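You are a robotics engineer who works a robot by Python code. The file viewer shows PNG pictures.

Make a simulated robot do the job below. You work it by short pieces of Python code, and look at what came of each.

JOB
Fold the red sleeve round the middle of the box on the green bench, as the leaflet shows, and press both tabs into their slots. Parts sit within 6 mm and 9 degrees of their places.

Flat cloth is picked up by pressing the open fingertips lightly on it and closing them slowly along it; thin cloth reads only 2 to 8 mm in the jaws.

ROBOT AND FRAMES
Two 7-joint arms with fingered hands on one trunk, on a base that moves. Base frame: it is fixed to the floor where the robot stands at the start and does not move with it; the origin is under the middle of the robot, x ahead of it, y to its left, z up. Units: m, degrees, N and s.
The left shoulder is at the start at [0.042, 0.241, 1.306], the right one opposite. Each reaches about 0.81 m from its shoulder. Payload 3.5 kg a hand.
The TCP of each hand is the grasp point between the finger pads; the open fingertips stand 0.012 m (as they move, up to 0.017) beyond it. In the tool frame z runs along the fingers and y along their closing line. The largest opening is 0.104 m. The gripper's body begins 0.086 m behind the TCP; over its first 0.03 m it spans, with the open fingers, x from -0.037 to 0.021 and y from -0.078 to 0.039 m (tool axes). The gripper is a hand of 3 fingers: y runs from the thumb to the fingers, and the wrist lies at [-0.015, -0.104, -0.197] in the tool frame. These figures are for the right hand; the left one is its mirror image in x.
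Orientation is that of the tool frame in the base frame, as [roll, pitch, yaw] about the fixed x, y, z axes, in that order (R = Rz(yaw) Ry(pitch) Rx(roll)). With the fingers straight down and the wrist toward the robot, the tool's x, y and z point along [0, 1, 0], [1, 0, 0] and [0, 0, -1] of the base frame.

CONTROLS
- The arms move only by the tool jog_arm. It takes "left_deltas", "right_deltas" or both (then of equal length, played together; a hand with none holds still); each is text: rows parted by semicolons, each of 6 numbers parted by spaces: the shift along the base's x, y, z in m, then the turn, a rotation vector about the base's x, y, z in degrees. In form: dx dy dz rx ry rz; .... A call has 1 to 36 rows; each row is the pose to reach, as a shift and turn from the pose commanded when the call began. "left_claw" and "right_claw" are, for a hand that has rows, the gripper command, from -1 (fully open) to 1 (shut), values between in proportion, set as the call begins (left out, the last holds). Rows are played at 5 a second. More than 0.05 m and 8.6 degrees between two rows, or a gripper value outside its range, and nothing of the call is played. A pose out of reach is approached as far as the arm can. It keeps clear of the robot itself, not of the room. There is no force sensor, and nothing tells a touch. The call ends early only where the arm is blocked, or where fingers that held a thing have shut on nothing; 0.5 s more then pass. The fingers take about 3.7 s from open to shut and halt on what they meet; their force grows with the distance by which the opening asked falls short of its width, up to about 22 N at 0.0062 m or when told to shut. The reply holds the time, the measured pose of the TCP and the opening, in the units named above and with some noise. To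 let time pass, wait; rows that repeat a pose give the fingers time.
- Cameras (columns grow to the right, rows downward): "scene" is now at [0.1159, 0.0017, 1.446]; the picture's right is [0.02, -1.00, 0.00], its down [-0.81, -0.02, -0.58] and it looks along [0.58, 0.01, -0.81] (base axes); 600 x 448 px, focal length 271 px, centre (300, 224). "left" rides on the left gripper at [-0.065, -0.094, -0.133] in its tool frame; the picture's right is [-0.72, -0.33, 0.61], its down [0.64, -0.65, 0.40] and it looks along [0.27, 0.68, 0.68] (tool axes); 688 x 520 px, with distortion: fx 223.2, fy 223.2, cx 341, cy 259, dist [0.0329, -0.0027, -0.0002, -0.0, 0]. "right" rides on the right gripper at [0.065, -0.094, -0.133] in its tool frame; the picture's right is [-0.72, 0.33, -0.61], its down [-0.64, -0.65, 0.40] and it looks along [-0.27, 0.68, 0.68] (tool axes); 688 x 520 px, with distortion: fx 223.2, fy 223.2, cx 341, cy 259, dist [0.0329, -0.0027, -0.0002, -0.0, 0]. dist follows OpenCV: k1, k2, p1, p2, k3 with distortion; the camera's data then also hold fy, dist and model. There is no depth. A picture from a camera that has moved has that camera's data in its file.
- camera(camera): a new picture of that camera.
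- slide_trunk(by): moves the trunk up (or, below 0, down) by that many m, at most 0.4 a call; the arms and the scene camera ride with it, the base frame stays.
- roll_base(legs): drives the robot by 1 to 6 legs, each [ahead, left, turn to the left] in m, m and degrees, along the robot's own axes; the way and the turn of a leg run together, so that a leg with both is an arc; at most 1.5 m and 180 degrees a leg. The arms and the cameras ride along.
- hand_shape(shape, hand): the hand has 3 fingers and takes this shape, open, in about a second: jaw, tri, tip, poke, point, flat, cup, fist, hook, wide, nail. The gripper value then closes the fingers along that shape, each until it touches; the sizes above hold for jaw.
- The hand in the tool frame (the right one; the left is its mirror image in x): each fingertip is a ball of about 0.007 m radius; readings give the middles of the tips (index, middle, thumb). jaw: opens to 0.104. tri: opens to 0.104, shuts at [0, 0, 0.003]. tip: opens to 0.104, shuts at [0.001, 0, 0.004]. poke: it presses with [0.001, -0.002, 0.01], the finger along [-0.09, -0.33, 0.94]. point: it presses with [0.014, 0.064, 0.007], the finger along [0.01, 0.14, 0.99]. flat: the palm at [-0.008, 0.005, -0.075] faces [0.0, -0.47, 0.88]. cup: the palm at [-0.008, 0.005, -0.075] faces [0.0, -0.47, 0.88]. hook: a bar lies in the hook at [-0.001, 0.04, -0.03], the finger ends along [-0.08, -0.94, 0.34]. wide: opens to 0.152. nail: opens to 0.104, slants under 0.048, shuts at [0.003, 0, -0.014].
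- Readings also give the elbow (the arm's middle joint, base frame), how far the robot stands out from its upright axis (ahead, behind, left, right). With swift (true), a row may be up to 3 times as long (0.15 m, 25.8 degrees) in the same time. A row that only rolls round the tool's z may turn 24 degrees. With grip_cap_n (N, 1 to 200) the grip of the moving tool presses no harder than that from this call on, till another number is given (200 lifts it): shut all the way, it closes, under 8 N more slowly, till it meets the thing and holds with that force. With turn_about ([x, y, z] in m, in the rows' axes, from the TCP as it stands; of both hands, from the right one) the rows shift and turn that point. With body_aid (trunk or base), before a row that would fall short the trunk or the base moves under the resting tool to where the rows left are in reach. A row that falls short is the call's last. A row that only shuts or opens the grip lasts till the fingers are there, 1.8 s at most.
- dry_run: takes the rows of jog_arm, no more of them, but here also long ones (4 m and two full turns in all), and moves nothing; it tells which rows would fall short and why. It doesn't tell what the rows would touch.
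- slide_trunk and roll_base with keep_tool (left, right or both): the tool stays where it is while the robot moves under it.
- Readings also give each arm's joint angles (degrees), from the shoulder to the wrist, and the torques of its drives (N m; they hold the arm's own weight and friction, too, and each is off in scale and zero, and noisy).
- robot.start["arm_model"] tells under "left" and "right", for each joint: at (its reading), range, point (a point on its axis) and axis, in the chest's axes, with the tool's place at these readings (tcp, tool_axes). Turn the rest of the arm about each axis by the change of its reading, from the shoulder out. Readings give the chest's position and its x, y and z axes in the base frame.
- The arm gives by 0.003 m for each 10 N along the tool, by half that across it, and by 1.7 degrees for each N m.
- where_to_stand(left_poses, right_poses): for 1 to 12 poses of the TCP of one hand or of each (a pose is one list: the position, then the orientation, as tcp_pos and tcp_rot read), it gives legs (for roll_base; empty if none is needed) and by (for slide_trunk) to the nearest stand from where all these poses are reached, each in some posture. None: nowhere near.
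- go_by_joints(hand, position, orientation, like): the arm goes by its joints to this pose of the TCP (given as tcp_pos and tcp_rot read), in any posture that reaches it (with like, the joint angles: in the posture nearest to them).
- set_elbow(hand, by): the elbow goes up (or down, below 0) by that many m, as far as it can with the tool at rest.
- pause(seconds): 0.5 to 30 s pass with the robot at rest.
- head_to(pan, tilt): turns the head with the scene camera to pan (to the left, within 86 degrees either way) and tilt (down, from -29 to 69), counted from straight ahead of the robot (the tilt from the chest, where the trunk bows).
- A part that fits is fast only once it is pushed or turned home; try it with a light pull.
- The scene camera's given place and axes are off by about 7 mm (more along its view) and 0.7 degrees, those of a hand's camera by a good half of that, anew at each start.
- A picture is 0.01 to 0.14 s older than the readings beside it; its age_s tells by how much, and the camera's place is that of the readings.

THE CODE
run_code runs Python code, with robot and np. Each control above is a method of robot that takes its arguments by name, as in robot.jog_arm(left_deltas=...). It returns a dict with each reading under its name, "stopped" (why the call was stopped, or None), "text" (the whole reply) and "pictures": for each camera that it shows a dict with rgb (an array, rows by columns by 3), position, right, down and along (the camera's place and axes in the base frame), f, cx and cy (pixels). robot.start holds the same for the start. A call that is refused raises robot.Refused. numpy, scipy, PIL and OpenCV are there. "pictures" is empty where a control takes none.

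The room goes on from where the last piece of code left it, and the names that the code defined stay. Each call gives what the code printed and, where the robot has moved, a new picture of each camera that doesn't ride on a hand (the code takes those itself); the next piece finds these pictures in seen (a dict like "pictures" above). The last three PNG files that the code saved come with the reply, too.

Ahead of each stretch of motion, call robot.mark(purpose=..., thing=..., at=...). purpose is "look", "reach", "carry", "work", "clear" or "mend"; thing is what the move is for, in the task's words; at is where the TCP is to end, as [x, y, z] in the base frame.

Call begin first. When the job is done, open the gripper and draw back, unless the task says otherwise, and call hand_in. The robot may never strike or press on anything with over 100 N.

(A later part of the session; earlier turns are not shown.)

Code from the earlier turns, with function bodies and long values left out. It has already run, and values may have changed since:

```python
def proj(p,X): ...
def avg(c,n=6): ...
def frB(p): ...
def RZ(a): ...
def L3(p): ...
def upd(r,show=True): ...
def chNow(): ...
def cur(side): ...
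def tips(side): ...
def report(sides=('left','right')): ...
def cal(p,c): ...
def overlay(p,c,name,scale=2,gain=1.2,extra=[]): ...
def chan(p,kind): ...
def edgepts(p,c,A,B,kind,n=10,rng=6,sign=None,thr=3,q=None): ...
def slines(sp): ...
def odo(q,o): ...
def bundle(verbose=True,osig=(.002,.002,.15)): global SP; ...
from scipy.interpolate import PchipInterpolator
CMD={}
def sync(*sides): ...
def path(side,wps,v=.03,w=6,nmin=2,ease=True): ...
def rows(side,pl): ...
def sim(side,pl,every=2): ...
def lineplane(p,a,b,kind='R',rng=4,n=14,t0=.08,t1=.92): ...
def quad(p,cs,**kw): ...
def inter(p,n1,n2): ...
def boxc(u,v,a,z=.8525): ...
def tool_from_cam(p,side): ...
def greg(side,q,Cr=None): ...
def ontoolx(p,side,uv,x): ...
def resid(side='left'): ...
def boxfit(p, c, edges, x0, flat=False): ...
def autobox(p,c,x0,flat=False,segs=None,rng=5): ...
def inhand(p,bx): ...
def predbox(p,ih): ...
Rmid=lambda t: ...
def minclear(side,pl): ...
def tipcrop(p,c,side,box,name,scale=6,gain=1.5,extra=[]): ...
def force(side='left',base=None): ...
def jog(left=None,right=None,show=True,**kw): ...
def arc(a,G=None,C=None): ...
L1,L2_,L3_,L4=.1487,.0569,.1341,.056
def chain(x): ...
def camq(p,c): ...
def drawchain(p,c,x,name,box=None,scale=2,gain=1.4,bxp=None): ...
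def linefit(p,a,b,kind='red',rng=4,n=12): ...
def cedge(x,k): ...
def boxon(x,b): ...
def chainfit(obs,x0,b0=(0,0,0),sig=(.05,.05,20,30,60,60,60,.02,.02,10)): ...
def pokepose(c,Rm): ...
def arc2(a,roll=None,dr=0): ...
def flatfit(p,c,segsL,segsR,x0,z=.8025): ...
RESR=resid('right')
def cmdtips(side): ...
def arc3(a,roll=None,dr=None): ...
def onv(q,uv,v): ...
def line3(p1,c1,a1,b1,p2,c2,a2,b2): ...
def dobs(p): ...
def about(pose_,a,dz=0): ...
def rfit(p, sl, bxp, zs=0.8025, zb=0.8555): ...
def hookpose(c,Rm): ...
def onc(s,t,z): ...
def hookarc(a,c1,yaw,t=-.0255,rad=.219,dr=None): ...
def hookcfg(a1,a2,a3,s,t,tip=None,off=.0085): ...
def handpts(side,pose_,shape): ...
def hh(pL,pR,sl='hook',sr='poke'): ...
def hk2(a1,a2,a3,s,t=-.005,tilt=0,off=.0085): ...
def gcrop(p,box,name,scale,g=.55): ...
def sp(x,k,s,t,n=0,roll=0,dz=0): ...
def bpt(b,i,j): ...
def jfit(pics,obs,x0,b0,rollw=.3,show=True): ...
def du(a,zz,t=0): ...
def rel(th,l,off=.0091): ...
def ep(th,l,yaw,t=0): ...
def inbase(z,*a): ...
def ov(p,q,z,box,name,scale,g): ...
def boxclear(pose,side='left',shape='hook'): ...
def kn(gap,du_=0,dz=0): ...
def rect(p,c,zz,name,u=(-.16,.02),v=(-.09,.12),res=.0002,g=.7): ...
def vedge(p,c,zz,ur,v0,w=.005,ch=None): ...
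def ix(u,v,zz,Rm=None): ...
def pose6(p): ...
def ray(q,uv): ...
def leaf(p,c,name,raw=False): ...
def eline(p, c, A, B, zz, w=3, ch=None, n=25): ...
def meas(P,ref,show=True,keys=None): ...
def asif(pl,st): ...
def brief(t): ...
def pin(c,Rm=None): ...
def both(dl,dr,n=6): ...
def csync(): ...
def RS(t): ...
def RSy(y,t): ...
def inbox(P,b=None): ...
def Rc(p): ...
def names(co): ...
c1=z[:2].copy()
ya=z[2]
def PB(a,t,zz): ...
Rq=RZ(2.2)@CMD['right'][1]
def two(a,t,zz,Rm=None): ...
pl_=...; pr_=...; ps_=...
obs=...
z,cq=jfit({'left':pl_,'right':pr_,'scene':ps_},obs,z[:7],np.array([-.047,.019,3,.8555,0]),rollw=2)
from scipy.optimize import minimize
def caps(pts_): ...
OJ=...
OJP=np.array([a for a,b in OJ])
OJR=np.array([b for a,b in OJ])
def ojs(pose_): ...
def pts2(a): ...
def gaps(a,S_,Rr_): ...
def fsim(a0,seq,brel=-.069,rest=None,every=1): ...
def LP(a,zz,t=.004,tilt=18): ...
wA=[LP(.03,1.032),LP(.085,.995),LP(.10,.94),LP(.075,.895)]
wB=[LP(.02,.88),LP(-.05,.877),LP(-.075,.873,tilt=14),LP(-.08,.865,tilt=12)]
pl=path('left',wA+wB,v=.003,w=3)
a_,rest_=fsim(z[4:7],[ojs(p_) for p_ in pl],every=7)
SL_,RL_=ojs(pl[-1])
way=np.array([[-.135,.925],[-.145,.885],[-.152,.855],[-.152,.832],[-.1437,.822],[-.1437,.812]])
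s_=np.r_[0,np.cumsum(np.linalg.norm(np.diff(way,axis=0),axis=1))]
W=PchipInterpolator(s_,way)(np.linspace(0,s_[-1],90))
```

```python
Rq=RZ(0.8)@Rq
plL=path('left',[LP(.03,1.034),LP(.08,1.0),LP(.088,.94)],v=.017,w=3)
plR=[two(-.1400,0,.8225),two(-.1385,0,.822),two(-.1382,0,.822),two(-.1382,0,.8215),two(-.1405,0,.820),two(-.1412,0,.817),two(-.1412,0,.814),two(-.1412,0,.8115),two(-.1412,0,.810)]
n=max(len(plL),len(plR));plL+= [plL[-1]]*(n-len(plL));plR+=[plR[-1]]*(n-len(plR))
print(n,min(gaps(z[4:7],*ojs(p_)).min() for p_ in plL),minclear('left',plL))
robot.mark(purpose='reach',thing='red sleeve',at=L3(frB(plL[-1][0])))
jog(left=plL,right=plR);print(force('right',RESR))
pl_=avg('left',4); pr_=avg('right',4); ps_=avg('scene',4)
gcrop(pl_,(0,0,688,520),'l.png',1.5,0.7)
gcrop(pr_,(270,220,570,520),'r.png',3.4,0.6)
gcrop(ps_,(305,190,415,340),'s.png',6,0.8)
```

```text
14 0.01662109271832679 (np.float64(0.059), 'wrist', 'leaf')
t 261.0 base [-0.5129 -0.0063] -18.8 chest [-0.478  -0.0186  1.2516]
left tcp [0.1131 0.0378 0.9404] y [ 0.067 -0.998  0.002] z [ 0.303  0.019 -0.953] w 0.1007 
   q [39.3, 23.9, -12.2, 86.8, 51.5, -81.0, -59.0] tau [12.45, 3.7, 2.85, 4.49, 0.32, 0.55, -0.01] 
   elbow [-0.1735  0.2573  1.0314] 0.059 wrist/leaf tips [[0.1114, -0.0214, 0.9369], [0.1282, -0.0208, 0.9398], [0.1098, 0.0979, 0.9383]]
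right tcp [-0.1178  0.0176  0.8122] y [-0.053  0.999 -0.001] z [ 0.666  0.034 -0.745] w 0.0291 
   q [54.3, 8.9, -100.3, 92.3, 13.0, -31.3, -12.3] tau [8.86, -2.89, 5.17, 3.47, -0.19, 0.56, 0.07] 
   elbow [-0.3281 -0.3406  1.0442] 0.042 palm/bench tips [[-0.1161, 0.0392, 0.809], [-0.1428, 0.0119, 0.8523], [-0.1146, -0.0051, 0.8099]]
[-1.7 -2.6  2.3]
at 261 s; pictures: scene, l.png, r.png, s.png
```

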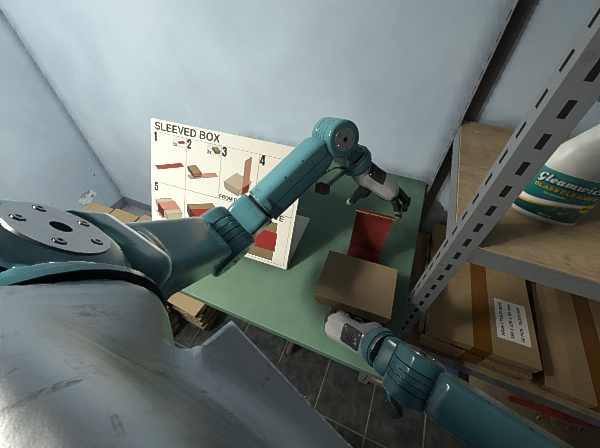

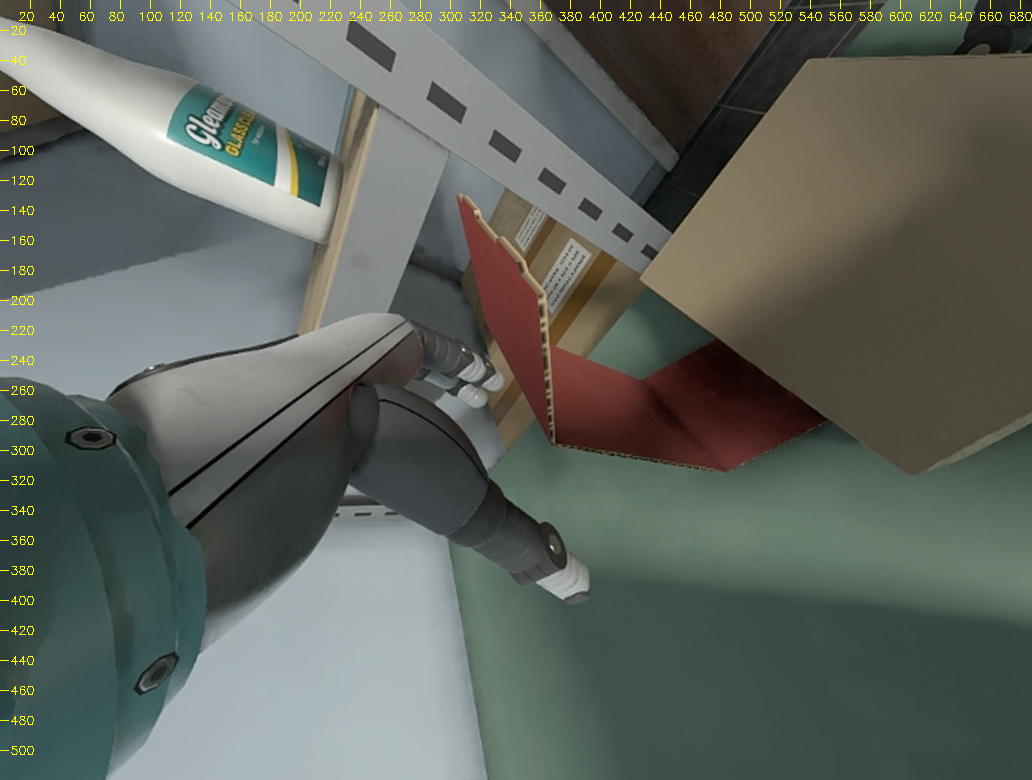

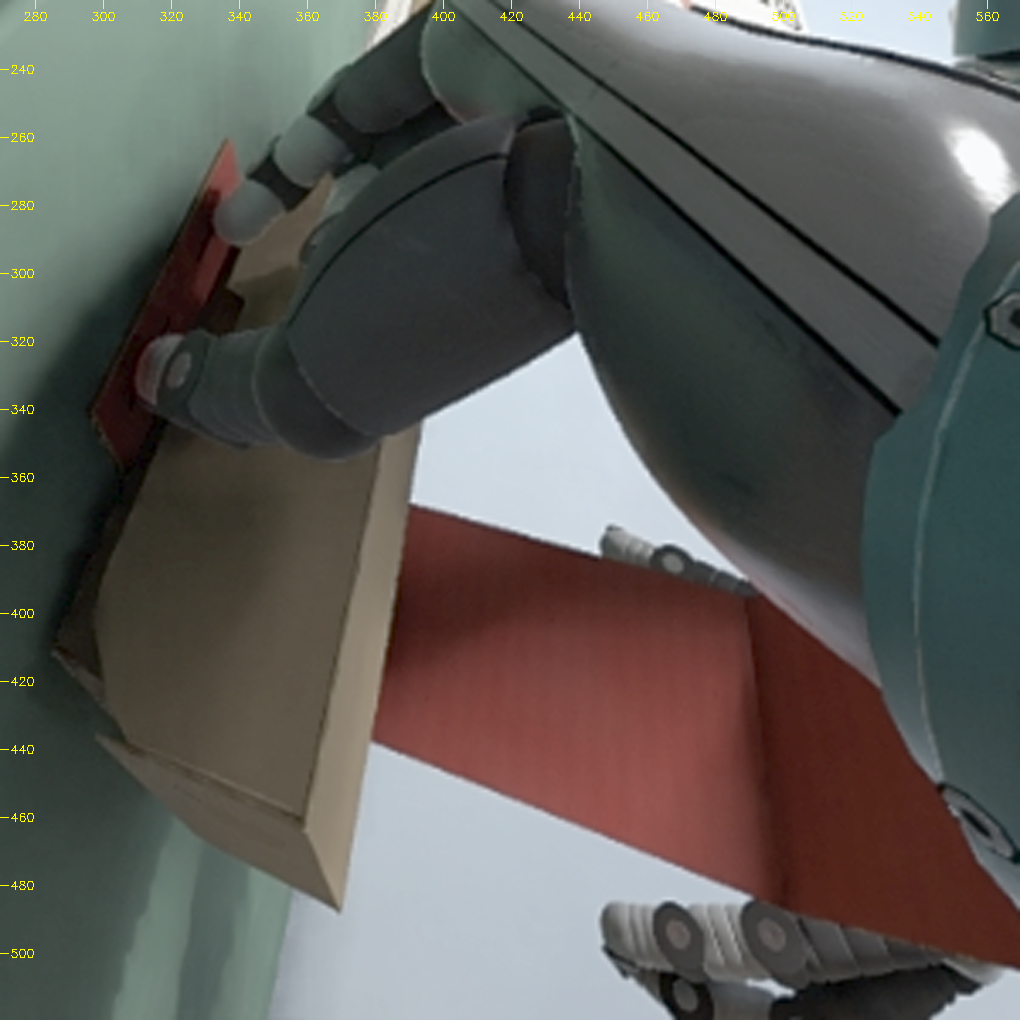

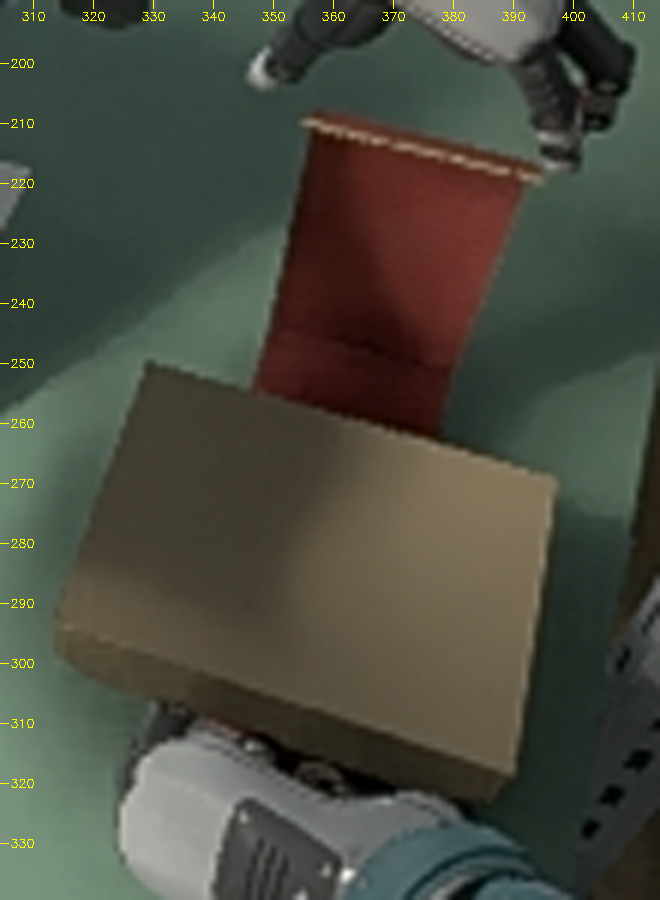

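```python
obs=[('left',('b',1,-1),(426,185.5)),('left',('b',1,1),(607,316.5)),('left',('b',-1,-1),(538.5,38.5)),('left',(2,0,-.04),(429,253)),('left',(2,0,.04),(485,314)),('left',(3,0,.04),(368,295.5)),('left',(3,L4,.04),(361.5,196)),('left',(3,L4,-.04),(306,129.5)),
('right',(0,0,.04),(336.8,260.3)),('right',(0,0,-.04),(296,340)),('right',('b',-1,-1),(358.8,463.5)),('right',('b',1,-1),(369.5,488)),
('scene',('b',1,1),(328.8,249.7)),('scene',('b',1,-1),(397.3,269)),('scene',('b',-1,-1),(390.2,318.2)),('scene',('b',-1,1),(313.3,293)),('scene',(3,L4,-.04),(395,219)),('scene',(3,L4,.04),(355,209.8))]
z,cq=jfit({'left':pl_,'right':pr_,'scene':ps_},obs,z[:7],np.array([-.045,.02,3,.8555,0]),rollw=2)
print(inbox(tips('right'),z[8:13]),(tips('right')-np.r_[z[:2],0])@RZ(z[2]))
drawchain(pr_,'right',z[:7],'r.png',box=(270,240,390,380),scale=7,gain=2.5)
gcrop(pl_,(290,115,400,305),'l.png',5,0.7)
```

```text
sleeve [ 0.0245  0.0269  3.6263  0.0282 38.0112 53.4734 49.5713  0.1612] total 141.1 box [-0.0452  0.0211  3.3217  0.8557  0.1012] cams [ 0.      0.0004 -0.0004 -0.0274 -0.0403  0.0086  0.0003 -0.0003  0.0005  0.0572  0.0057 -0.0628 -0.0003 -0.0001  0.0006 -0.0318 -0.0054 -0.1318]
res [[-0.1, 0.3], [-0.0, 0.3], [0.1, -0.2], [-1.1, -0.1], [0.5, -0.3], [0.2, 0.0], [-0.1, -0.2], [0.3, 0.3], [-0.3, 0.1], [0.4, -0.2], [-0.1, 0.2], [-0.1, -0.1], [-0.0, -0.2], [0.1, 0.1], [0.1, 0.4], [-0.3, 0.2], [0.1, -0.0], [-0.0, -0.5]]
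box rel (ideal -0.0676,0) [-0.0699 -0.0013] c3 [0.0657 0.029  0.9708] end [0.0223 0.0262 1.006 ] slot [-0.1104  0.0184  0.8016]
[[-0.0698  0.0221 -0.0467]
 [-0.098  -0.0036 -0.0034]
 [-0.0708 -0.0222 -0.0457]] [[-0.1396  0.0212  0.809 ]
 [-0.1679 -0.0044  0.8523]
 [-0.1408 -0.0231  0.8099]]
at 261 s; pictures: r.png, l.png
```

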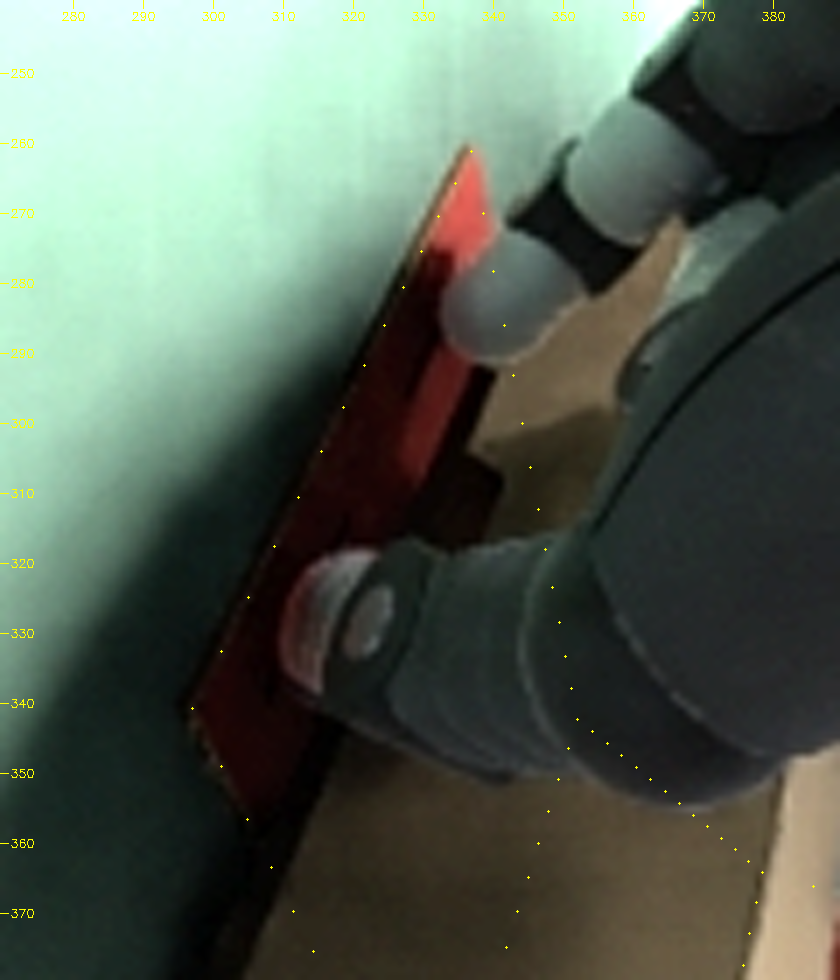

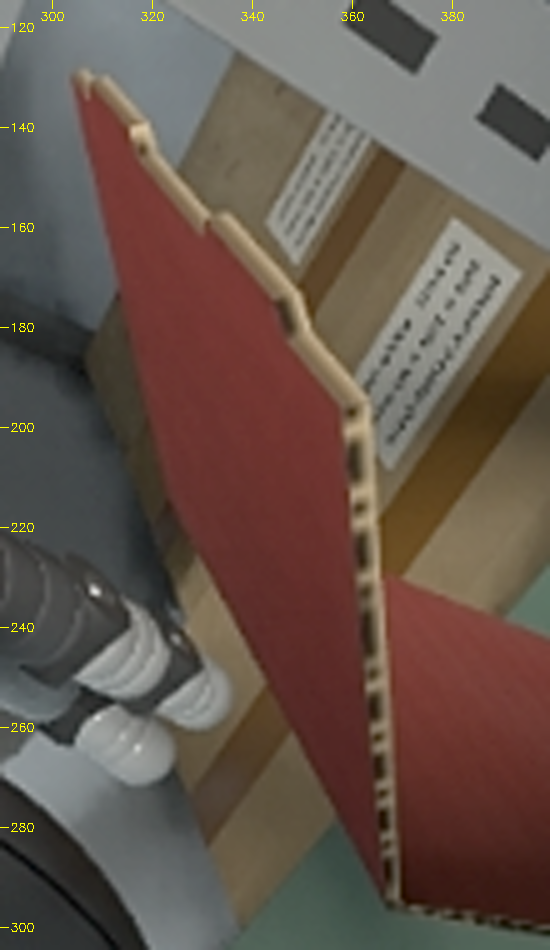

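```python
c1=z[:2].copy();ya=z[2]
plL=path('left',[LP(.075,.902,t=.005),LP(.02,.882,t=.005),LP(-.02,.879,t=.005)],v=.011,w=3)
pR1=(CMD['right'][0]+du(-.0005,-.0022),CMD['right'][1])
plR=[pR1]*len(plL)
print(len(plL),minclear('left',plL),hh(plL[-1],pR1,'jaw','poke'))
robot.mark(purpose='work',thing='red sleeve',at=L3(frB(LP(-.08,.863)[0])))
jog(left=plL,right=plR);print(force('left'),force('right',RESR))
pl_=avg('left',4); pr_=avg('right',4); ps_=avg('scene',4)
gcrop(pl_,(0,0,688,520),'l.png',1.5,0.7)
gcrop(pr_,(270,220,620,520),'r.png',3,0.6)
gcrop(ps_,(295,190,415,340),'s.png',6,0.8)
```

```text
15 (np.float64(0.046), 'wrist', 'leaf') 0.11
STOPPED stopped in row 10 (right hand): the held thing left the tool; the commanded pose is now the measured one
{'stopped in row 10 (right hand)': 'the held thing left the tool; the commanded pose is now the measured one'}
t 263.6 base [-0.5129 -0.0063] -18.8 chest [-0.478  -0.0186  1.2516]
left tcp [0.0595 0.0347 0.8828] y [ 0.067 -0.998  0.002] z [ 0.305  0.019 -0.952] w 0.1007 
   q [26.0, 24.3, -12.6, 96.6, 48.7, -75.2, -57.0] tau [10.98, 3.54, 2.86, 4.61, 0.31, 0.5, -0.03] 
   elbow [-0.2252  0.2764  0.9971] 0.066 wrist/leaf tips [[0.0578, -0.0245, 0.8793], [0.0746, -0.0239, 0.8822], [0.0562, 0.0949, 0.8807]]
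right tcp [-0.118   0.0177  0.812 ] y [-0.053  0.999 -0.003] z [ 0.67   0.034 -0.742] w 0.0326 
   q [54.0, 9.0, -100.2, 92.3, 12.5, -31.2, -12.3] tau [8.34, -2.48, 4.41, 2.98, 0.08, 0.56, 0.16] 
   elbow [-0.3322 -0.3419  1.0488] 0.041 palm/bench tips [[-0.1162, 0.0393, 0.8088], [-0.1432, 0.0121, 0.852], [-0.1162, -0.0049, 0.8093]]
[ 0.6 -0.5 -1. ] [-1.9 -3.3  4.7]
at 264 s; pictures: scene, l.png, r.png, s.png
```

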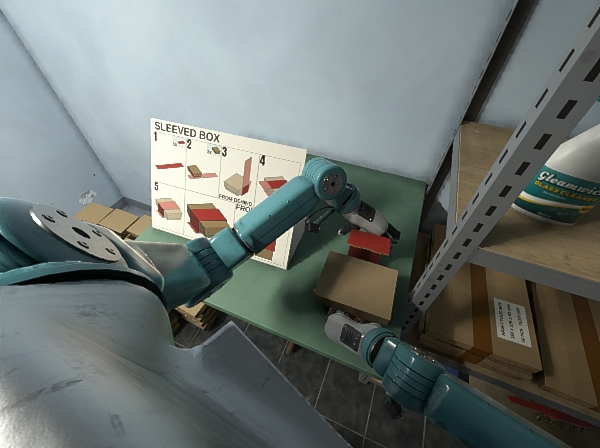

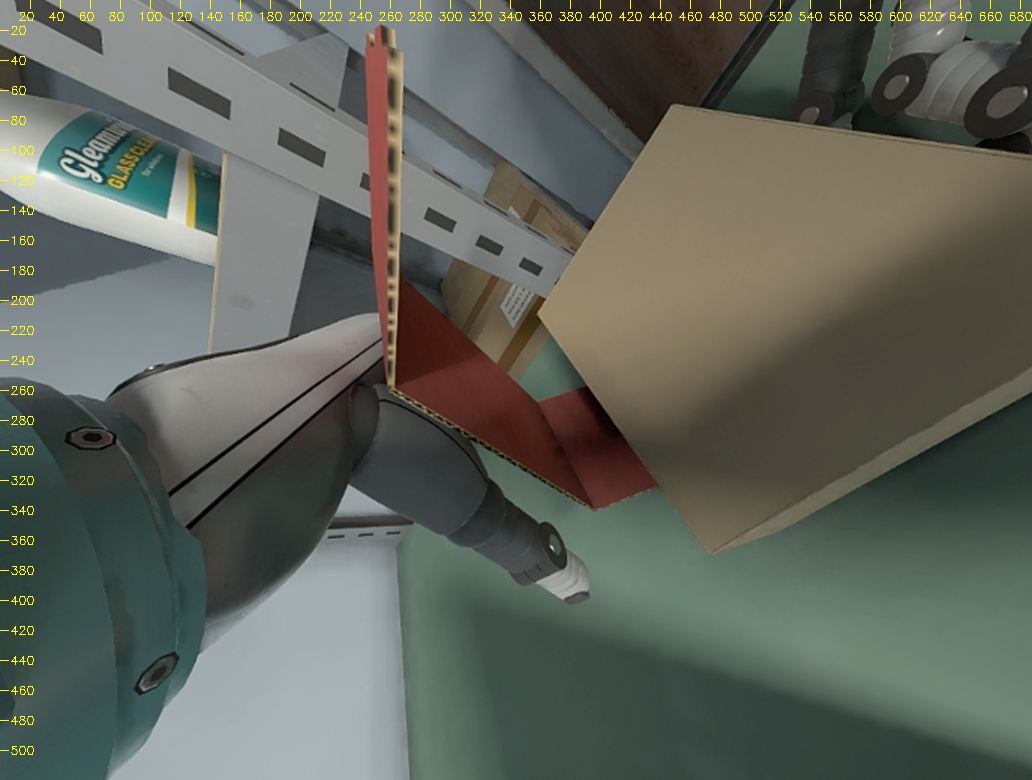

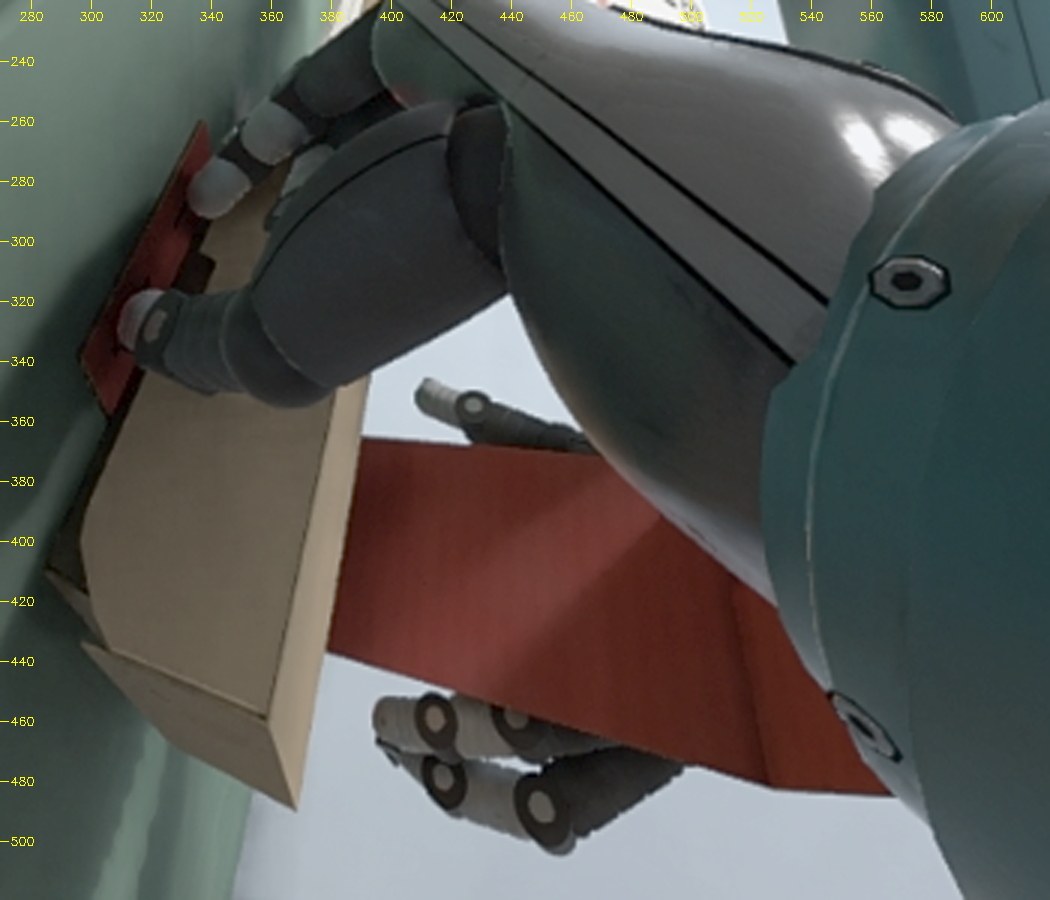

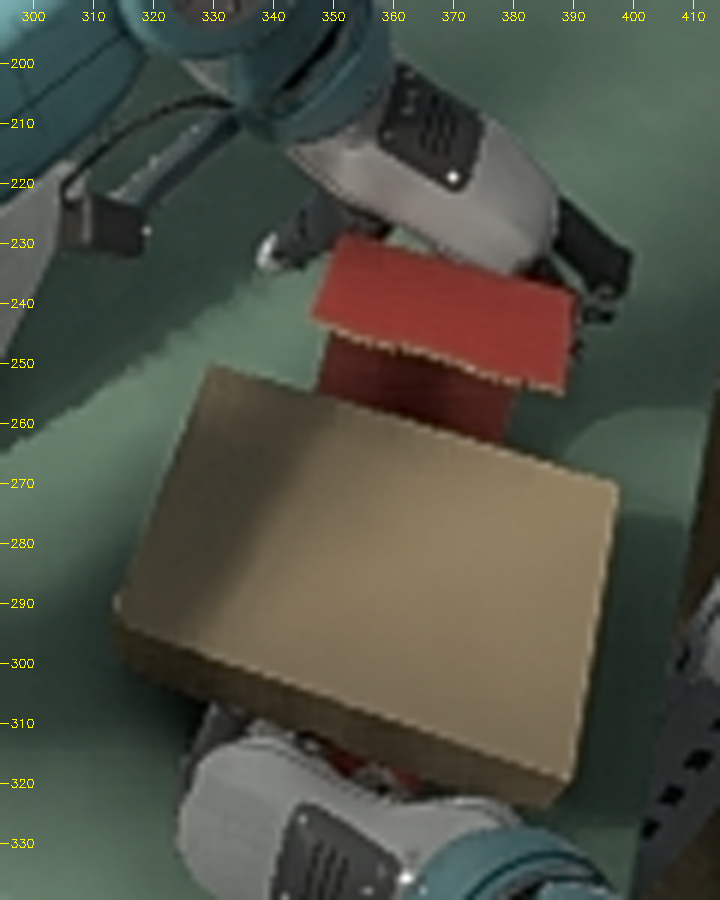

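```python
csync()
plL=path('left',[LP(.02,.881,t=.005),LP(-.045,.877,t=.005)],v=.011,w=3)
pR1=(cur('right')[0]+du(0,-.003),CMD['right'][1])
plR=[pR1]*len(plL)
print(len(plL),minclear('left',plL),hh(plL[-1],pR1,'jaw','poke'))
jog(left=plL,right=plR);print(force('left'),force('right',RESR))
pl_=avg('left',4); pr_=avg('right',4); ps_=avg('scene',4)
gcrop(pl_,(0,0,688,520),'l.png',1.5,0.7)
gcrop(pr_,(270,220,620,520),'r.png',3,0.6)
gcrop(ps_,(295,200,415,350),'s.png',6,0.8)
```

```text
left cmd-meas [-0.0009 -0.      0.0006]
right cmd-meas [ 0.0008  0.0009 -0.    ]
10 (np.float64(0.067), 'wrist', 'leaf') 0.096
t 265.9 base [-0.5129 -0.0063] -18.8 chest [-0.4783 -0.0186  1.2516]
left tcp [-0.0209  0.0302  0.8771] y [ 0.067 -0.998  0.002] z [ 0.305  0.019 -0.952] w 0.1007 
   q [13.3, 25.5, -13.2, 114.4, 43.5, -75.6, -48.5] tau [7.61, 3.1, 2.47, 4.02, 0.19, 0.57, -0.02] 
   elbow [-0.2802  0.2995  0.9818] 0.087 palm/post tips [[-0.0226, -0.029, 0.8736], [-0.0058, -0.0284, 0.8765], [-0.0242, 0.0904, 0.875]]
right tcp [-0.1195  0.0185  0.811 ] y [-0.053  0.999 -0.003] z [ 0.67   0.034 -0.742] w 0.0308 
   q [53.7, 9.1, -100.1, 92.4, 12.1, -31.2, -12.3] tau [7.58, -2.31, 3.48, 1.8, 0.16, 0.16, 0.16] 
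   elbow [-0.3352 -0.3436  1.0435] 0.041 palm/bench tips [[-0.1184, 0.0416, 0.8075], [-0.1447, 0.0128, 0.851], [-0.1161, -0.0042, 0.8086]]
[-0.3  0.5  1.2] [-4.1 -5.   9.4]
at 266 s; pictures: scene, l.png, r.png, s.png
```

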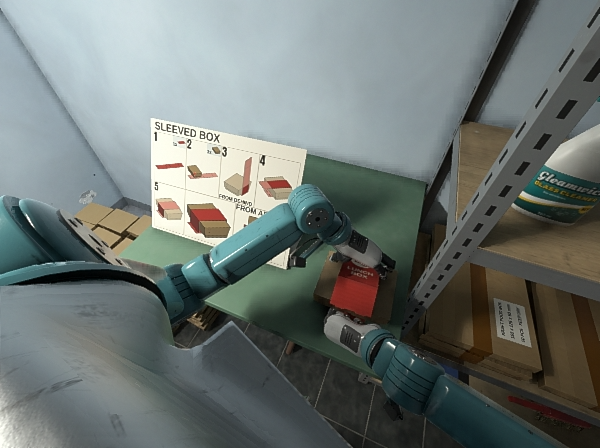

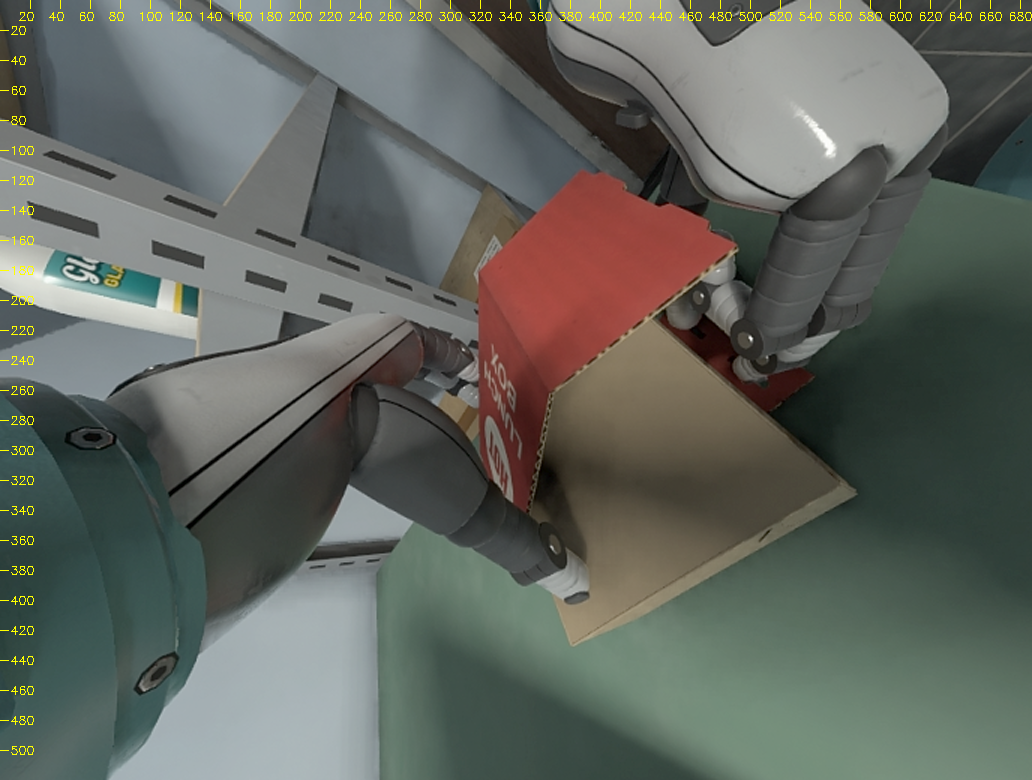

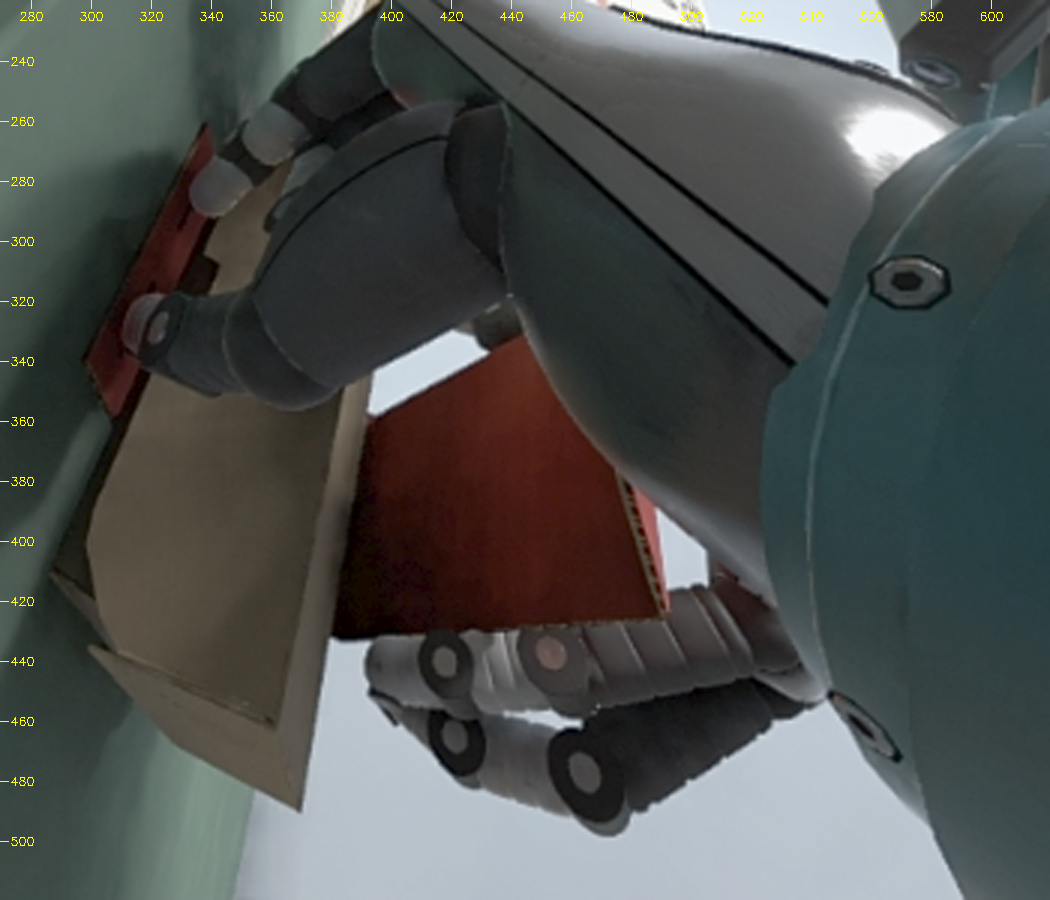

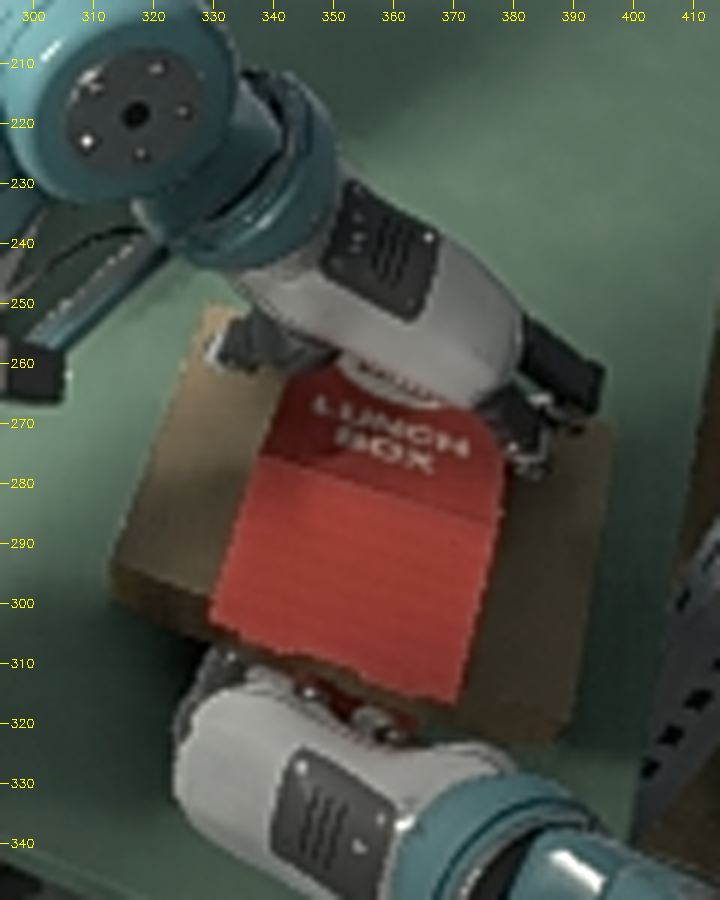

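```python
obs=[('left',('b',1,1),(381,430.5)),('left',('b',-1,1),(571.5,327.5)),('left',(3,0,.04),(367,261.5)),('left',(3,0,-.04),(318.7,180.5)),('left',(3,L4,.04),(491.5,166)),('left',(3,L4,-.04),(387.5,113.5)),('left',(0,0,.04),(543,252.5)),
('right',(0,0,.04),(338.3,260.7)),('right',(0,0,-.04),(297.5,341)),('right',('b',-1,-1),(361,464)),('right',('b',1,-1),(369.8,490.5)),('right',(3,L4,-.04),(492,425)),
('scene',('b',1,1),(328.8,250)),('scene',('b',1,-1),(396.7,270.3)),('scene',(3,L4,-.04),(370.3,316.7)),('scene',(3,L4,.04),(329.3,303.3)),('scene',(3,0,.04),(337.7,275.5)),('scene',(3,0,-.04),(377.7,287))]
z,cq=jfit({'left':pl_,'right':pr_,'scene':ps_},obs,np.r_[z[:4],68,79,48],np.array([-.046,.02,3,.8555,0]),rollw=2)
print(inbox(tips('right'),z[8:13]),(tips('right')-np.r_[z[:2],0])@RZ(z[2]))
print(inbox(tips('left'),z[8:13]),(tips('left')-np.r_[z[:2],0])@RZ(z[2]))
```

```text
sleeve [ 0.021   0.0273  5.0917  0.0218 82.4967 65.3545 51.621   0.476 ] total 199.5 box [-0.0493  0.023   2.4558  0.8612  0.9427] cams [ 0.0015 -0.0055  0.0106  0.2899  2.0844  1.8576 -0.0031  0.0066  0.0028 -3.8491 -2.5861 -0.8713  0.0016 -0.0011  0.0007 -0.2115 -0.4432  0.251 ]
res [[-0.8, -0.4], [1.4, 2.5], [1.6, -2.0], [0.3, 0.0], [-3.1, -0.9], [-1.4, 1.5], [1.2, -1.7], [4.1, 1.8], [-2.2, 3.7], [-0.1, 3.4], [-2.6, -0.7], [1.5, -6.7], [-1.8, 0.3], [-1.0, 1.9], [1.7, -0.8], [0.8, -0.5], [-0.1, -0.6], [0.4, -0.3]]
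box rel (ideal -0.0676,0) [-0.0704  0.0019] c3 [-0.0846  0.0168  0.9296] end [-0.1372  0.0123  0.9109] slot [-0.1136  0.0153  0.8018]
[[-0.0683  0.0215 -0.0537]
 [-0.0957 -0.006  -0.0102]
 [-0.0679 -0.0243 -0.0526]] [[-0.1376  0.0266  0.8075]
 [-0.1663  0.0003  0.851 ]
 [-0.1394 -0.0192  0.8086]]
[[ 0.0244 -0.0531  0.0124]
 [ 0.0413 -0.0532  0.0153]
 [ 0.0279  0.0662  0.0139]] [[-0.0485 -0.0522  0.8736]
 [-0.0316 -0.0531  0.8765]
 [-0.0395  0.0668  0.875 ]]
at 266 s; pictures: none, as the robot has not moved
```

```python
obs[11]=('right',(3,0,-.04),(492,425))
z,cq=jfit({'left':pl_,'right':pr_,'scene':ps_},obs,np.r_[c1,ya,0,68,79,48],np.array([-.046,.02,3,.8555,0]),rollw=2)
print(inbox(tips('right'),z[8:13]),(tips('right')-np.r_[z[:2],0])@RZ(z[2]))
print(inbox(tips('left'),z[8:13]),(tips('left')-np.r_[z[:2],0])@RZ(z[2]))
```

```text
sleeve [ 0.0222  0.0265  3.4     0.016  82.2107 69.624  49.0597  0.177 ] total 200.9 box [-0.0499  0.0217  2.2408  0.8542 -0.5171] cams [-0.0015 -0.0028 -0.0023 -0.1399  0.2821  0.7419  0.0012  0.0025 -0.0009  0.0327  0.0478 -0.454   0.0002  0.0002 -0.     -0.0595  0.116  -0.1795]
res [[0.7, 0.8], [-0.9, -1.1], [-0.3, 0.5], [0.2, -0.2], [0.4, -0.3], [0.3, 0.3], [0.3, 0.3], [-0.7, -0.1], [-0.0, 0.5], [0.5, -1.4], [-0.0, 0.5], [-0.2, 0.9], [-0.2, 0.6], [0.7, 0.6], [0.3, -0.5], [0.1, -0.6], [-0.4, -0.3], [-0.4, 0.4]]
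box rel (ideal -0.0676,0) [-0.0723 -0.0005] c3 [-0.0882  0.0196  0.9213] end [-0.1404  0.0165  0.9013] slot [-0.1128  0.0185  0.8016]
[[-0.0677  0.0225 -0.0467]
 [-0.095  -0.0052 -0.0032]
 [-0.0671 -0.0233 -0.0456]] [[-0.1395  0.0234  0.8075]
 [-0.1674 -0.0037  0.851 ]
 [-0.1398 -0.0224  0.8086]]
[[ 0.0253 -0.0518  0.0194]
 [ 0.0422 -0.0518  0.0223]
 [ 0.0284  0.0676  0.0208]] [[-0.048  -0.0528  0.8736]
 [-0.0312 -0.0531  0.8765]
 [-0.0425  0.0665  0.875 ]]
at 266 s; pictures: none, as the robot has not moved
```

```python
c1=np.array([.023,.0267]);ya=3.5
pL1=LP(-.045,.8612,t=.003,tilt=16)
plL=path('left',[LP(-.045,.868,t=.003,tilt=16),pL1],v=.004,w=3,ease=False)
Rq=CMD['right'][1];TR=(tips('right')-cur('right')[0])@cur('right')[1];TRm=(TR[0]+TR[2])/2;print(np.round(TR,4))
plR=[CMD['right']]*(len(plL)+1)+[(CMD['right'][0]+[0,0,.004],Rq),(CMD['right'][0]+du(-.002,.008),Rq)]
sv=CMD['right'];CMD['right']=plR[-1]
plR+=path('right',[two(-.188,0,.845),two(-.198,0,.885),two(-.175,0,.908),two(-.152,0,.903)],v=.014,w=3);CMD['right']=sv
plL+=[plL[-1]]*(len(plR)-len(plL))
print(len(plR),minclear('right',plR),min(hh(a,b,'jaw','poke') for a,b in zip(plL,plR)))
t_=robot.dry_run(left_deltas=rows('left',plL),right_deltas=rows('right',plR))['text'];print(t_)
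if 'every row' in t_:
    robot.mark(purpose='reach',thing='red sleeve',at=L3(frB(plR[-1][0])))
    jog(left=plL,right=plR);print(force('left'),force('right',RESR))
    pl_=avg('left',4); pr_=avg('right',4); ps_=avg('scene',4)
    gcrop(pl_,(280,60,688,460),'l.png',2.4,0.7)
    gcrop(pr_,(200,180,560,520),'r.png',2.8,0.6)
    gcrop(ps_,(295,200,415,350),'s.png',6,0.8)
```

```text
[[ 0.0006  0.023   0.0041]
 [-0.0079 -0.0044 -0.0467]
 [-0.     -0.0228  0.0033]]
21 (np.float64(0.038), 'palm', 'bench') 0.045
every row is in reach
left fingertips at the last pose, as now bent (base frame): [[0.555, -0.131, 0.858], [0.571, -0.124, 0.86], [0.514, -0.019, 0.859]]
right fingertips at the last pose, as now bent (base frame): [[0.431, -0.098, 0.902], [0.416, -0.134, 0.946], [0.448, -0.141, 0.903]]
t 270.4 base [-0.5129 -0.0063] -18.8 chest [-0.4784 -0.0187  1.2517]
left tcp [-0.0235  0.0239  0.8664] y [ 0.061 -0.998  0.017] z [ 0.281  0.001 -0.96 ] w 0.0946 
   q [13.2, 25.0, -13.5, 111.9, 45.1, -74.2, -49.8] tau [4.7, 5.34, 1.43, 1.71, -0.63, -0.79, -0.12] 
   elbow [-0.2811  0.2991  0.9807] 0.084 palm/post tips [[-0.0246, -0.0261, 0.8607], [-0.0087, -0.0348, 0.8664], [-0.0267, 0.0834, 0.8648]]
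right tcp [-0.1311  0.0158  0.9054] y [-0.05   0.999  0.   ] z [ 0.67   0.034 -0.742] w 0.0291 
   q [60.8, 12.2, -95.2, 110.0, 20.9, -45.7, -13.5] tau [9.39, -2.4, 5.75, 3.16, -0.28, 0.63, 0.03] 
   elbow [-0.3152 -0.366   1.0757] 0.135 palm/bench tips [[-0.13, 0.0377, 0.903], [-0.1563, 0.0101, 0.9453], [-0.1277, -0.0069, 0.903]]
[ 0.7 -4.   7.1] [-1.6 -2.6  1.6]
at 278 s; pictures: scene, l.png, r.png, s.png
```

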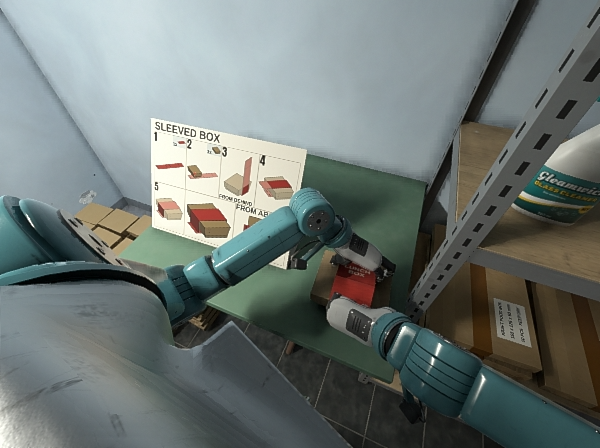

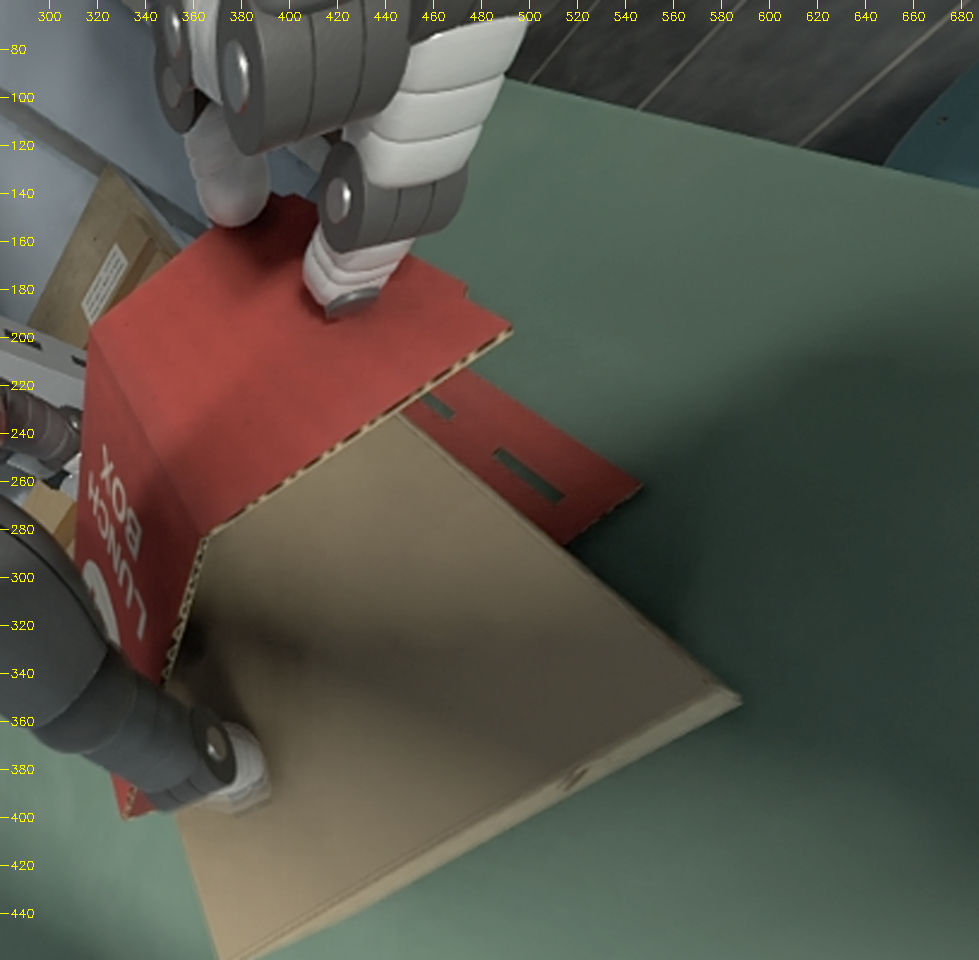

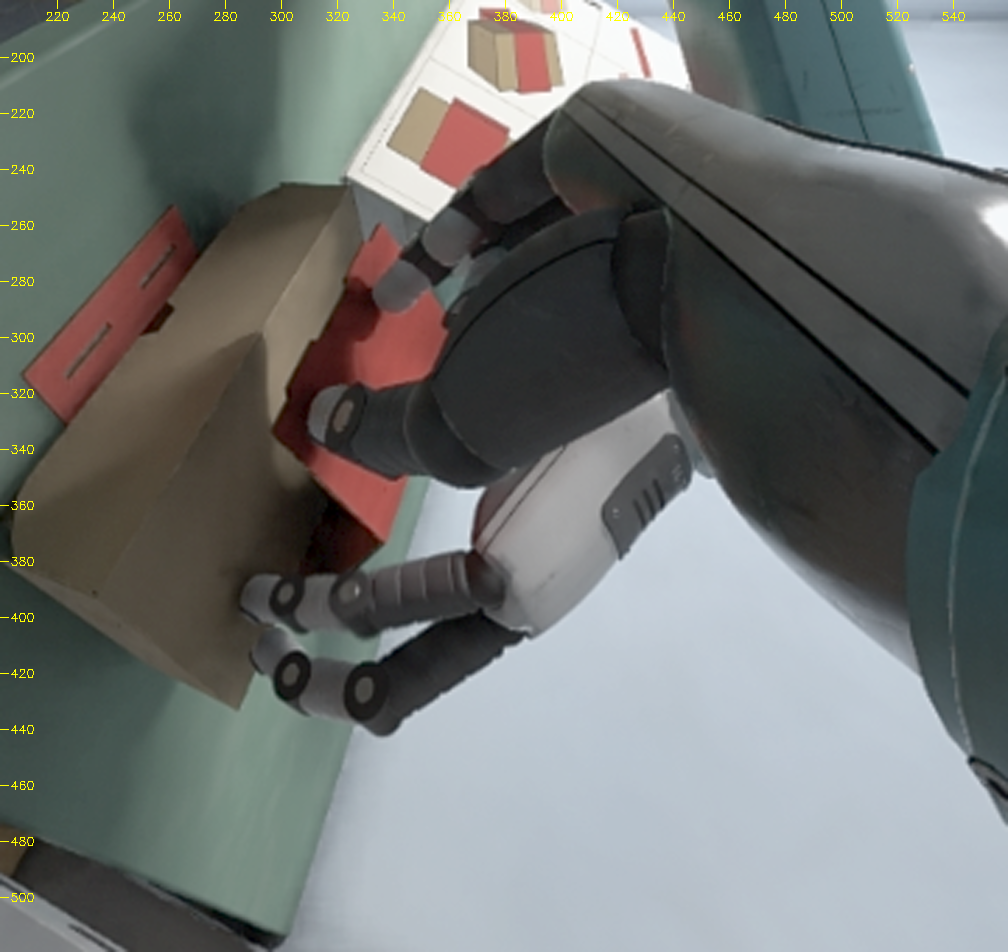

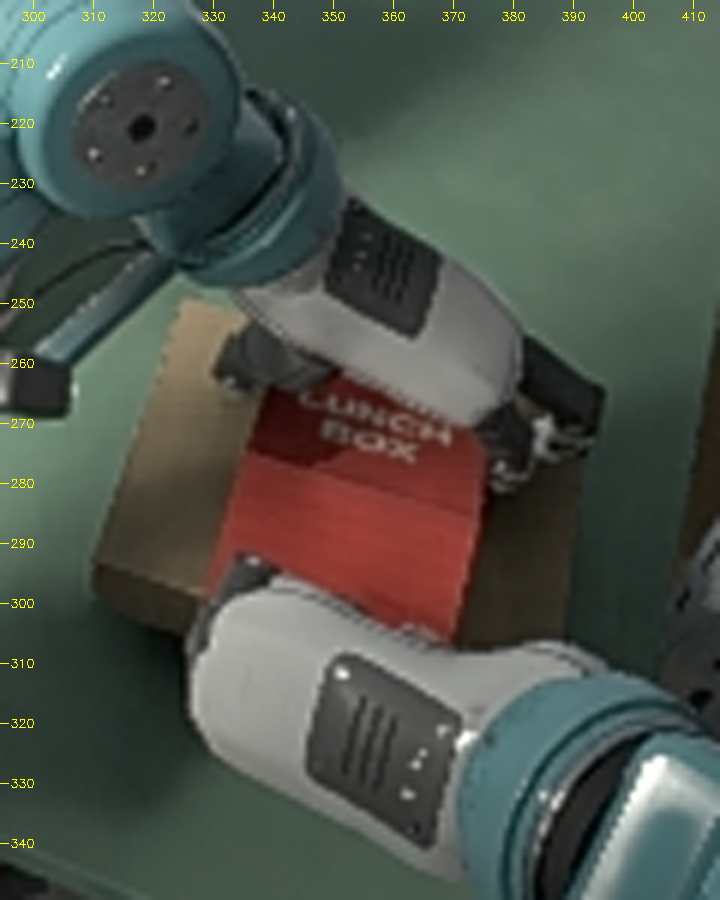

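```python
obs=[('left',('b',-1,1),(588.5,352.5)),('left',(3,0,.04),(364,284)),('left',(3,0,-.04),(317.5,195.5)),('left',(3,L4,.04),(493,196.5)),('left',(0,0,.04),(547.3,261.5)),('left',(2,0,.04),(331,401)),
('right',(0,0,.04),(261.7,252.5)),('right',(0,0,-.04),(207.5,313.5)),('right',('b',1,-1),(284.5,433.5)),('right',(3,0,-.04),(337,373.5)),('right',(3,L4,-.04),(298,333.5)),('right',(3,L4,.04),(336,259.5)),
('scene',('b',1,1),(325,249)),('scene',('b',-1,1),(309.7,292.5)),('scene',(3,0,.04),(335.3,275)),('scene',(3,0,-.04),(374.7,286))]
z,cq=jfit({'left':pl_,'right':pr_,'scene':ps_},obs,np.r_[c1,ya,0,80,79,48],np.array([-.048,.03,3,.8555,0]),rollw=2)
print(inbox(tips('left'),z[8:13]),(tips('left')-np.r_[z[:2],0])@RZ(z[2]))
print((tips('right')-np.r_[z[:2],0])@RZ(z[2]))
gcrop(pr_,(180,230,360,450),'r.png',4.5,0.6)
gcrop(pl_,(300,300,620,500),'l.png',3,0.6)
print([ (c,i,j,np.round(proj(cq[c],frB(bpt(z[8:13],i,j)))[0],1).tolist()) for c in('left','right') for i in(-1,1) for j in(-1,1)])
```

```text
sleeve [ 0.0208  0.0321  3.5888  0.0733 72.2831 82.6204 49.1109  0.1634] total 204.0 box [-0.0486  0.0309  3.7418  0.8551  0.7617] cams [ 0.0002 -0.0004 -0.0017  0.081   0.1684  0.0778  0.0001  0.0004 -0.0001 -0.0051 -0.1546  0.088  -0.0002  0.      0.0001  0.0431  0.1474 -0.0888]
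res [[-0.0, -0.0], [0.7, -0.1], [-0.5, -0.0], [-0.4, 0.0], [0.3, 0.3], [0.0, -0.1], [-0.0, 0.5], [-0.1, -0.2], [0.0, 0.0], [0.1, -0.3], [-0.1, 0.2], [0.1, -0.1], [0.1, -0.1], [-0.5, 0.2], [0.3, -0.4], [0.0, 0.4]]
box rel (ideal -0.0676,0) [-0.0693  0.0032] c3 [-0.0833  0.0252  0.9127] end [-0.1343  0.0221  0.8899] slot [-0.1142  0.0236  0.8016]
[[ 0.0202 -0.0585  0.0056]
 [ 0.0355 -0.0681  0.0113]
 [ 0.0252  0.051   0.0097]] [[-0.0489 -0.0553  0.8607]
 [-0.0336 -0.0649  0.8664]
 [-0.0442  0.0542  0.8648]]
[[-0.1501  0.015   0.903 ]
 [-0.1781 -0.0108  0.9453]
 [-0.1506 -0.0296  0.903 ]]
[('left', -1, -1, [378.4, 172.8]), ('left', -1, 1, [588.5, 352.5]), ('left', 1, -1, [312.4, 274.4]), ('left', 1, 1, [373.9, 470.1]), ('right', -1, -1, [234.3, 390.6]), ('right', -1, 1, [325.3, 244.8]), ('right', 1, -1, [284.5, 433.5]), ('right', 1, 1, [338.1, 307.0])]
at 278 s; pictures: r.png, l.png
```

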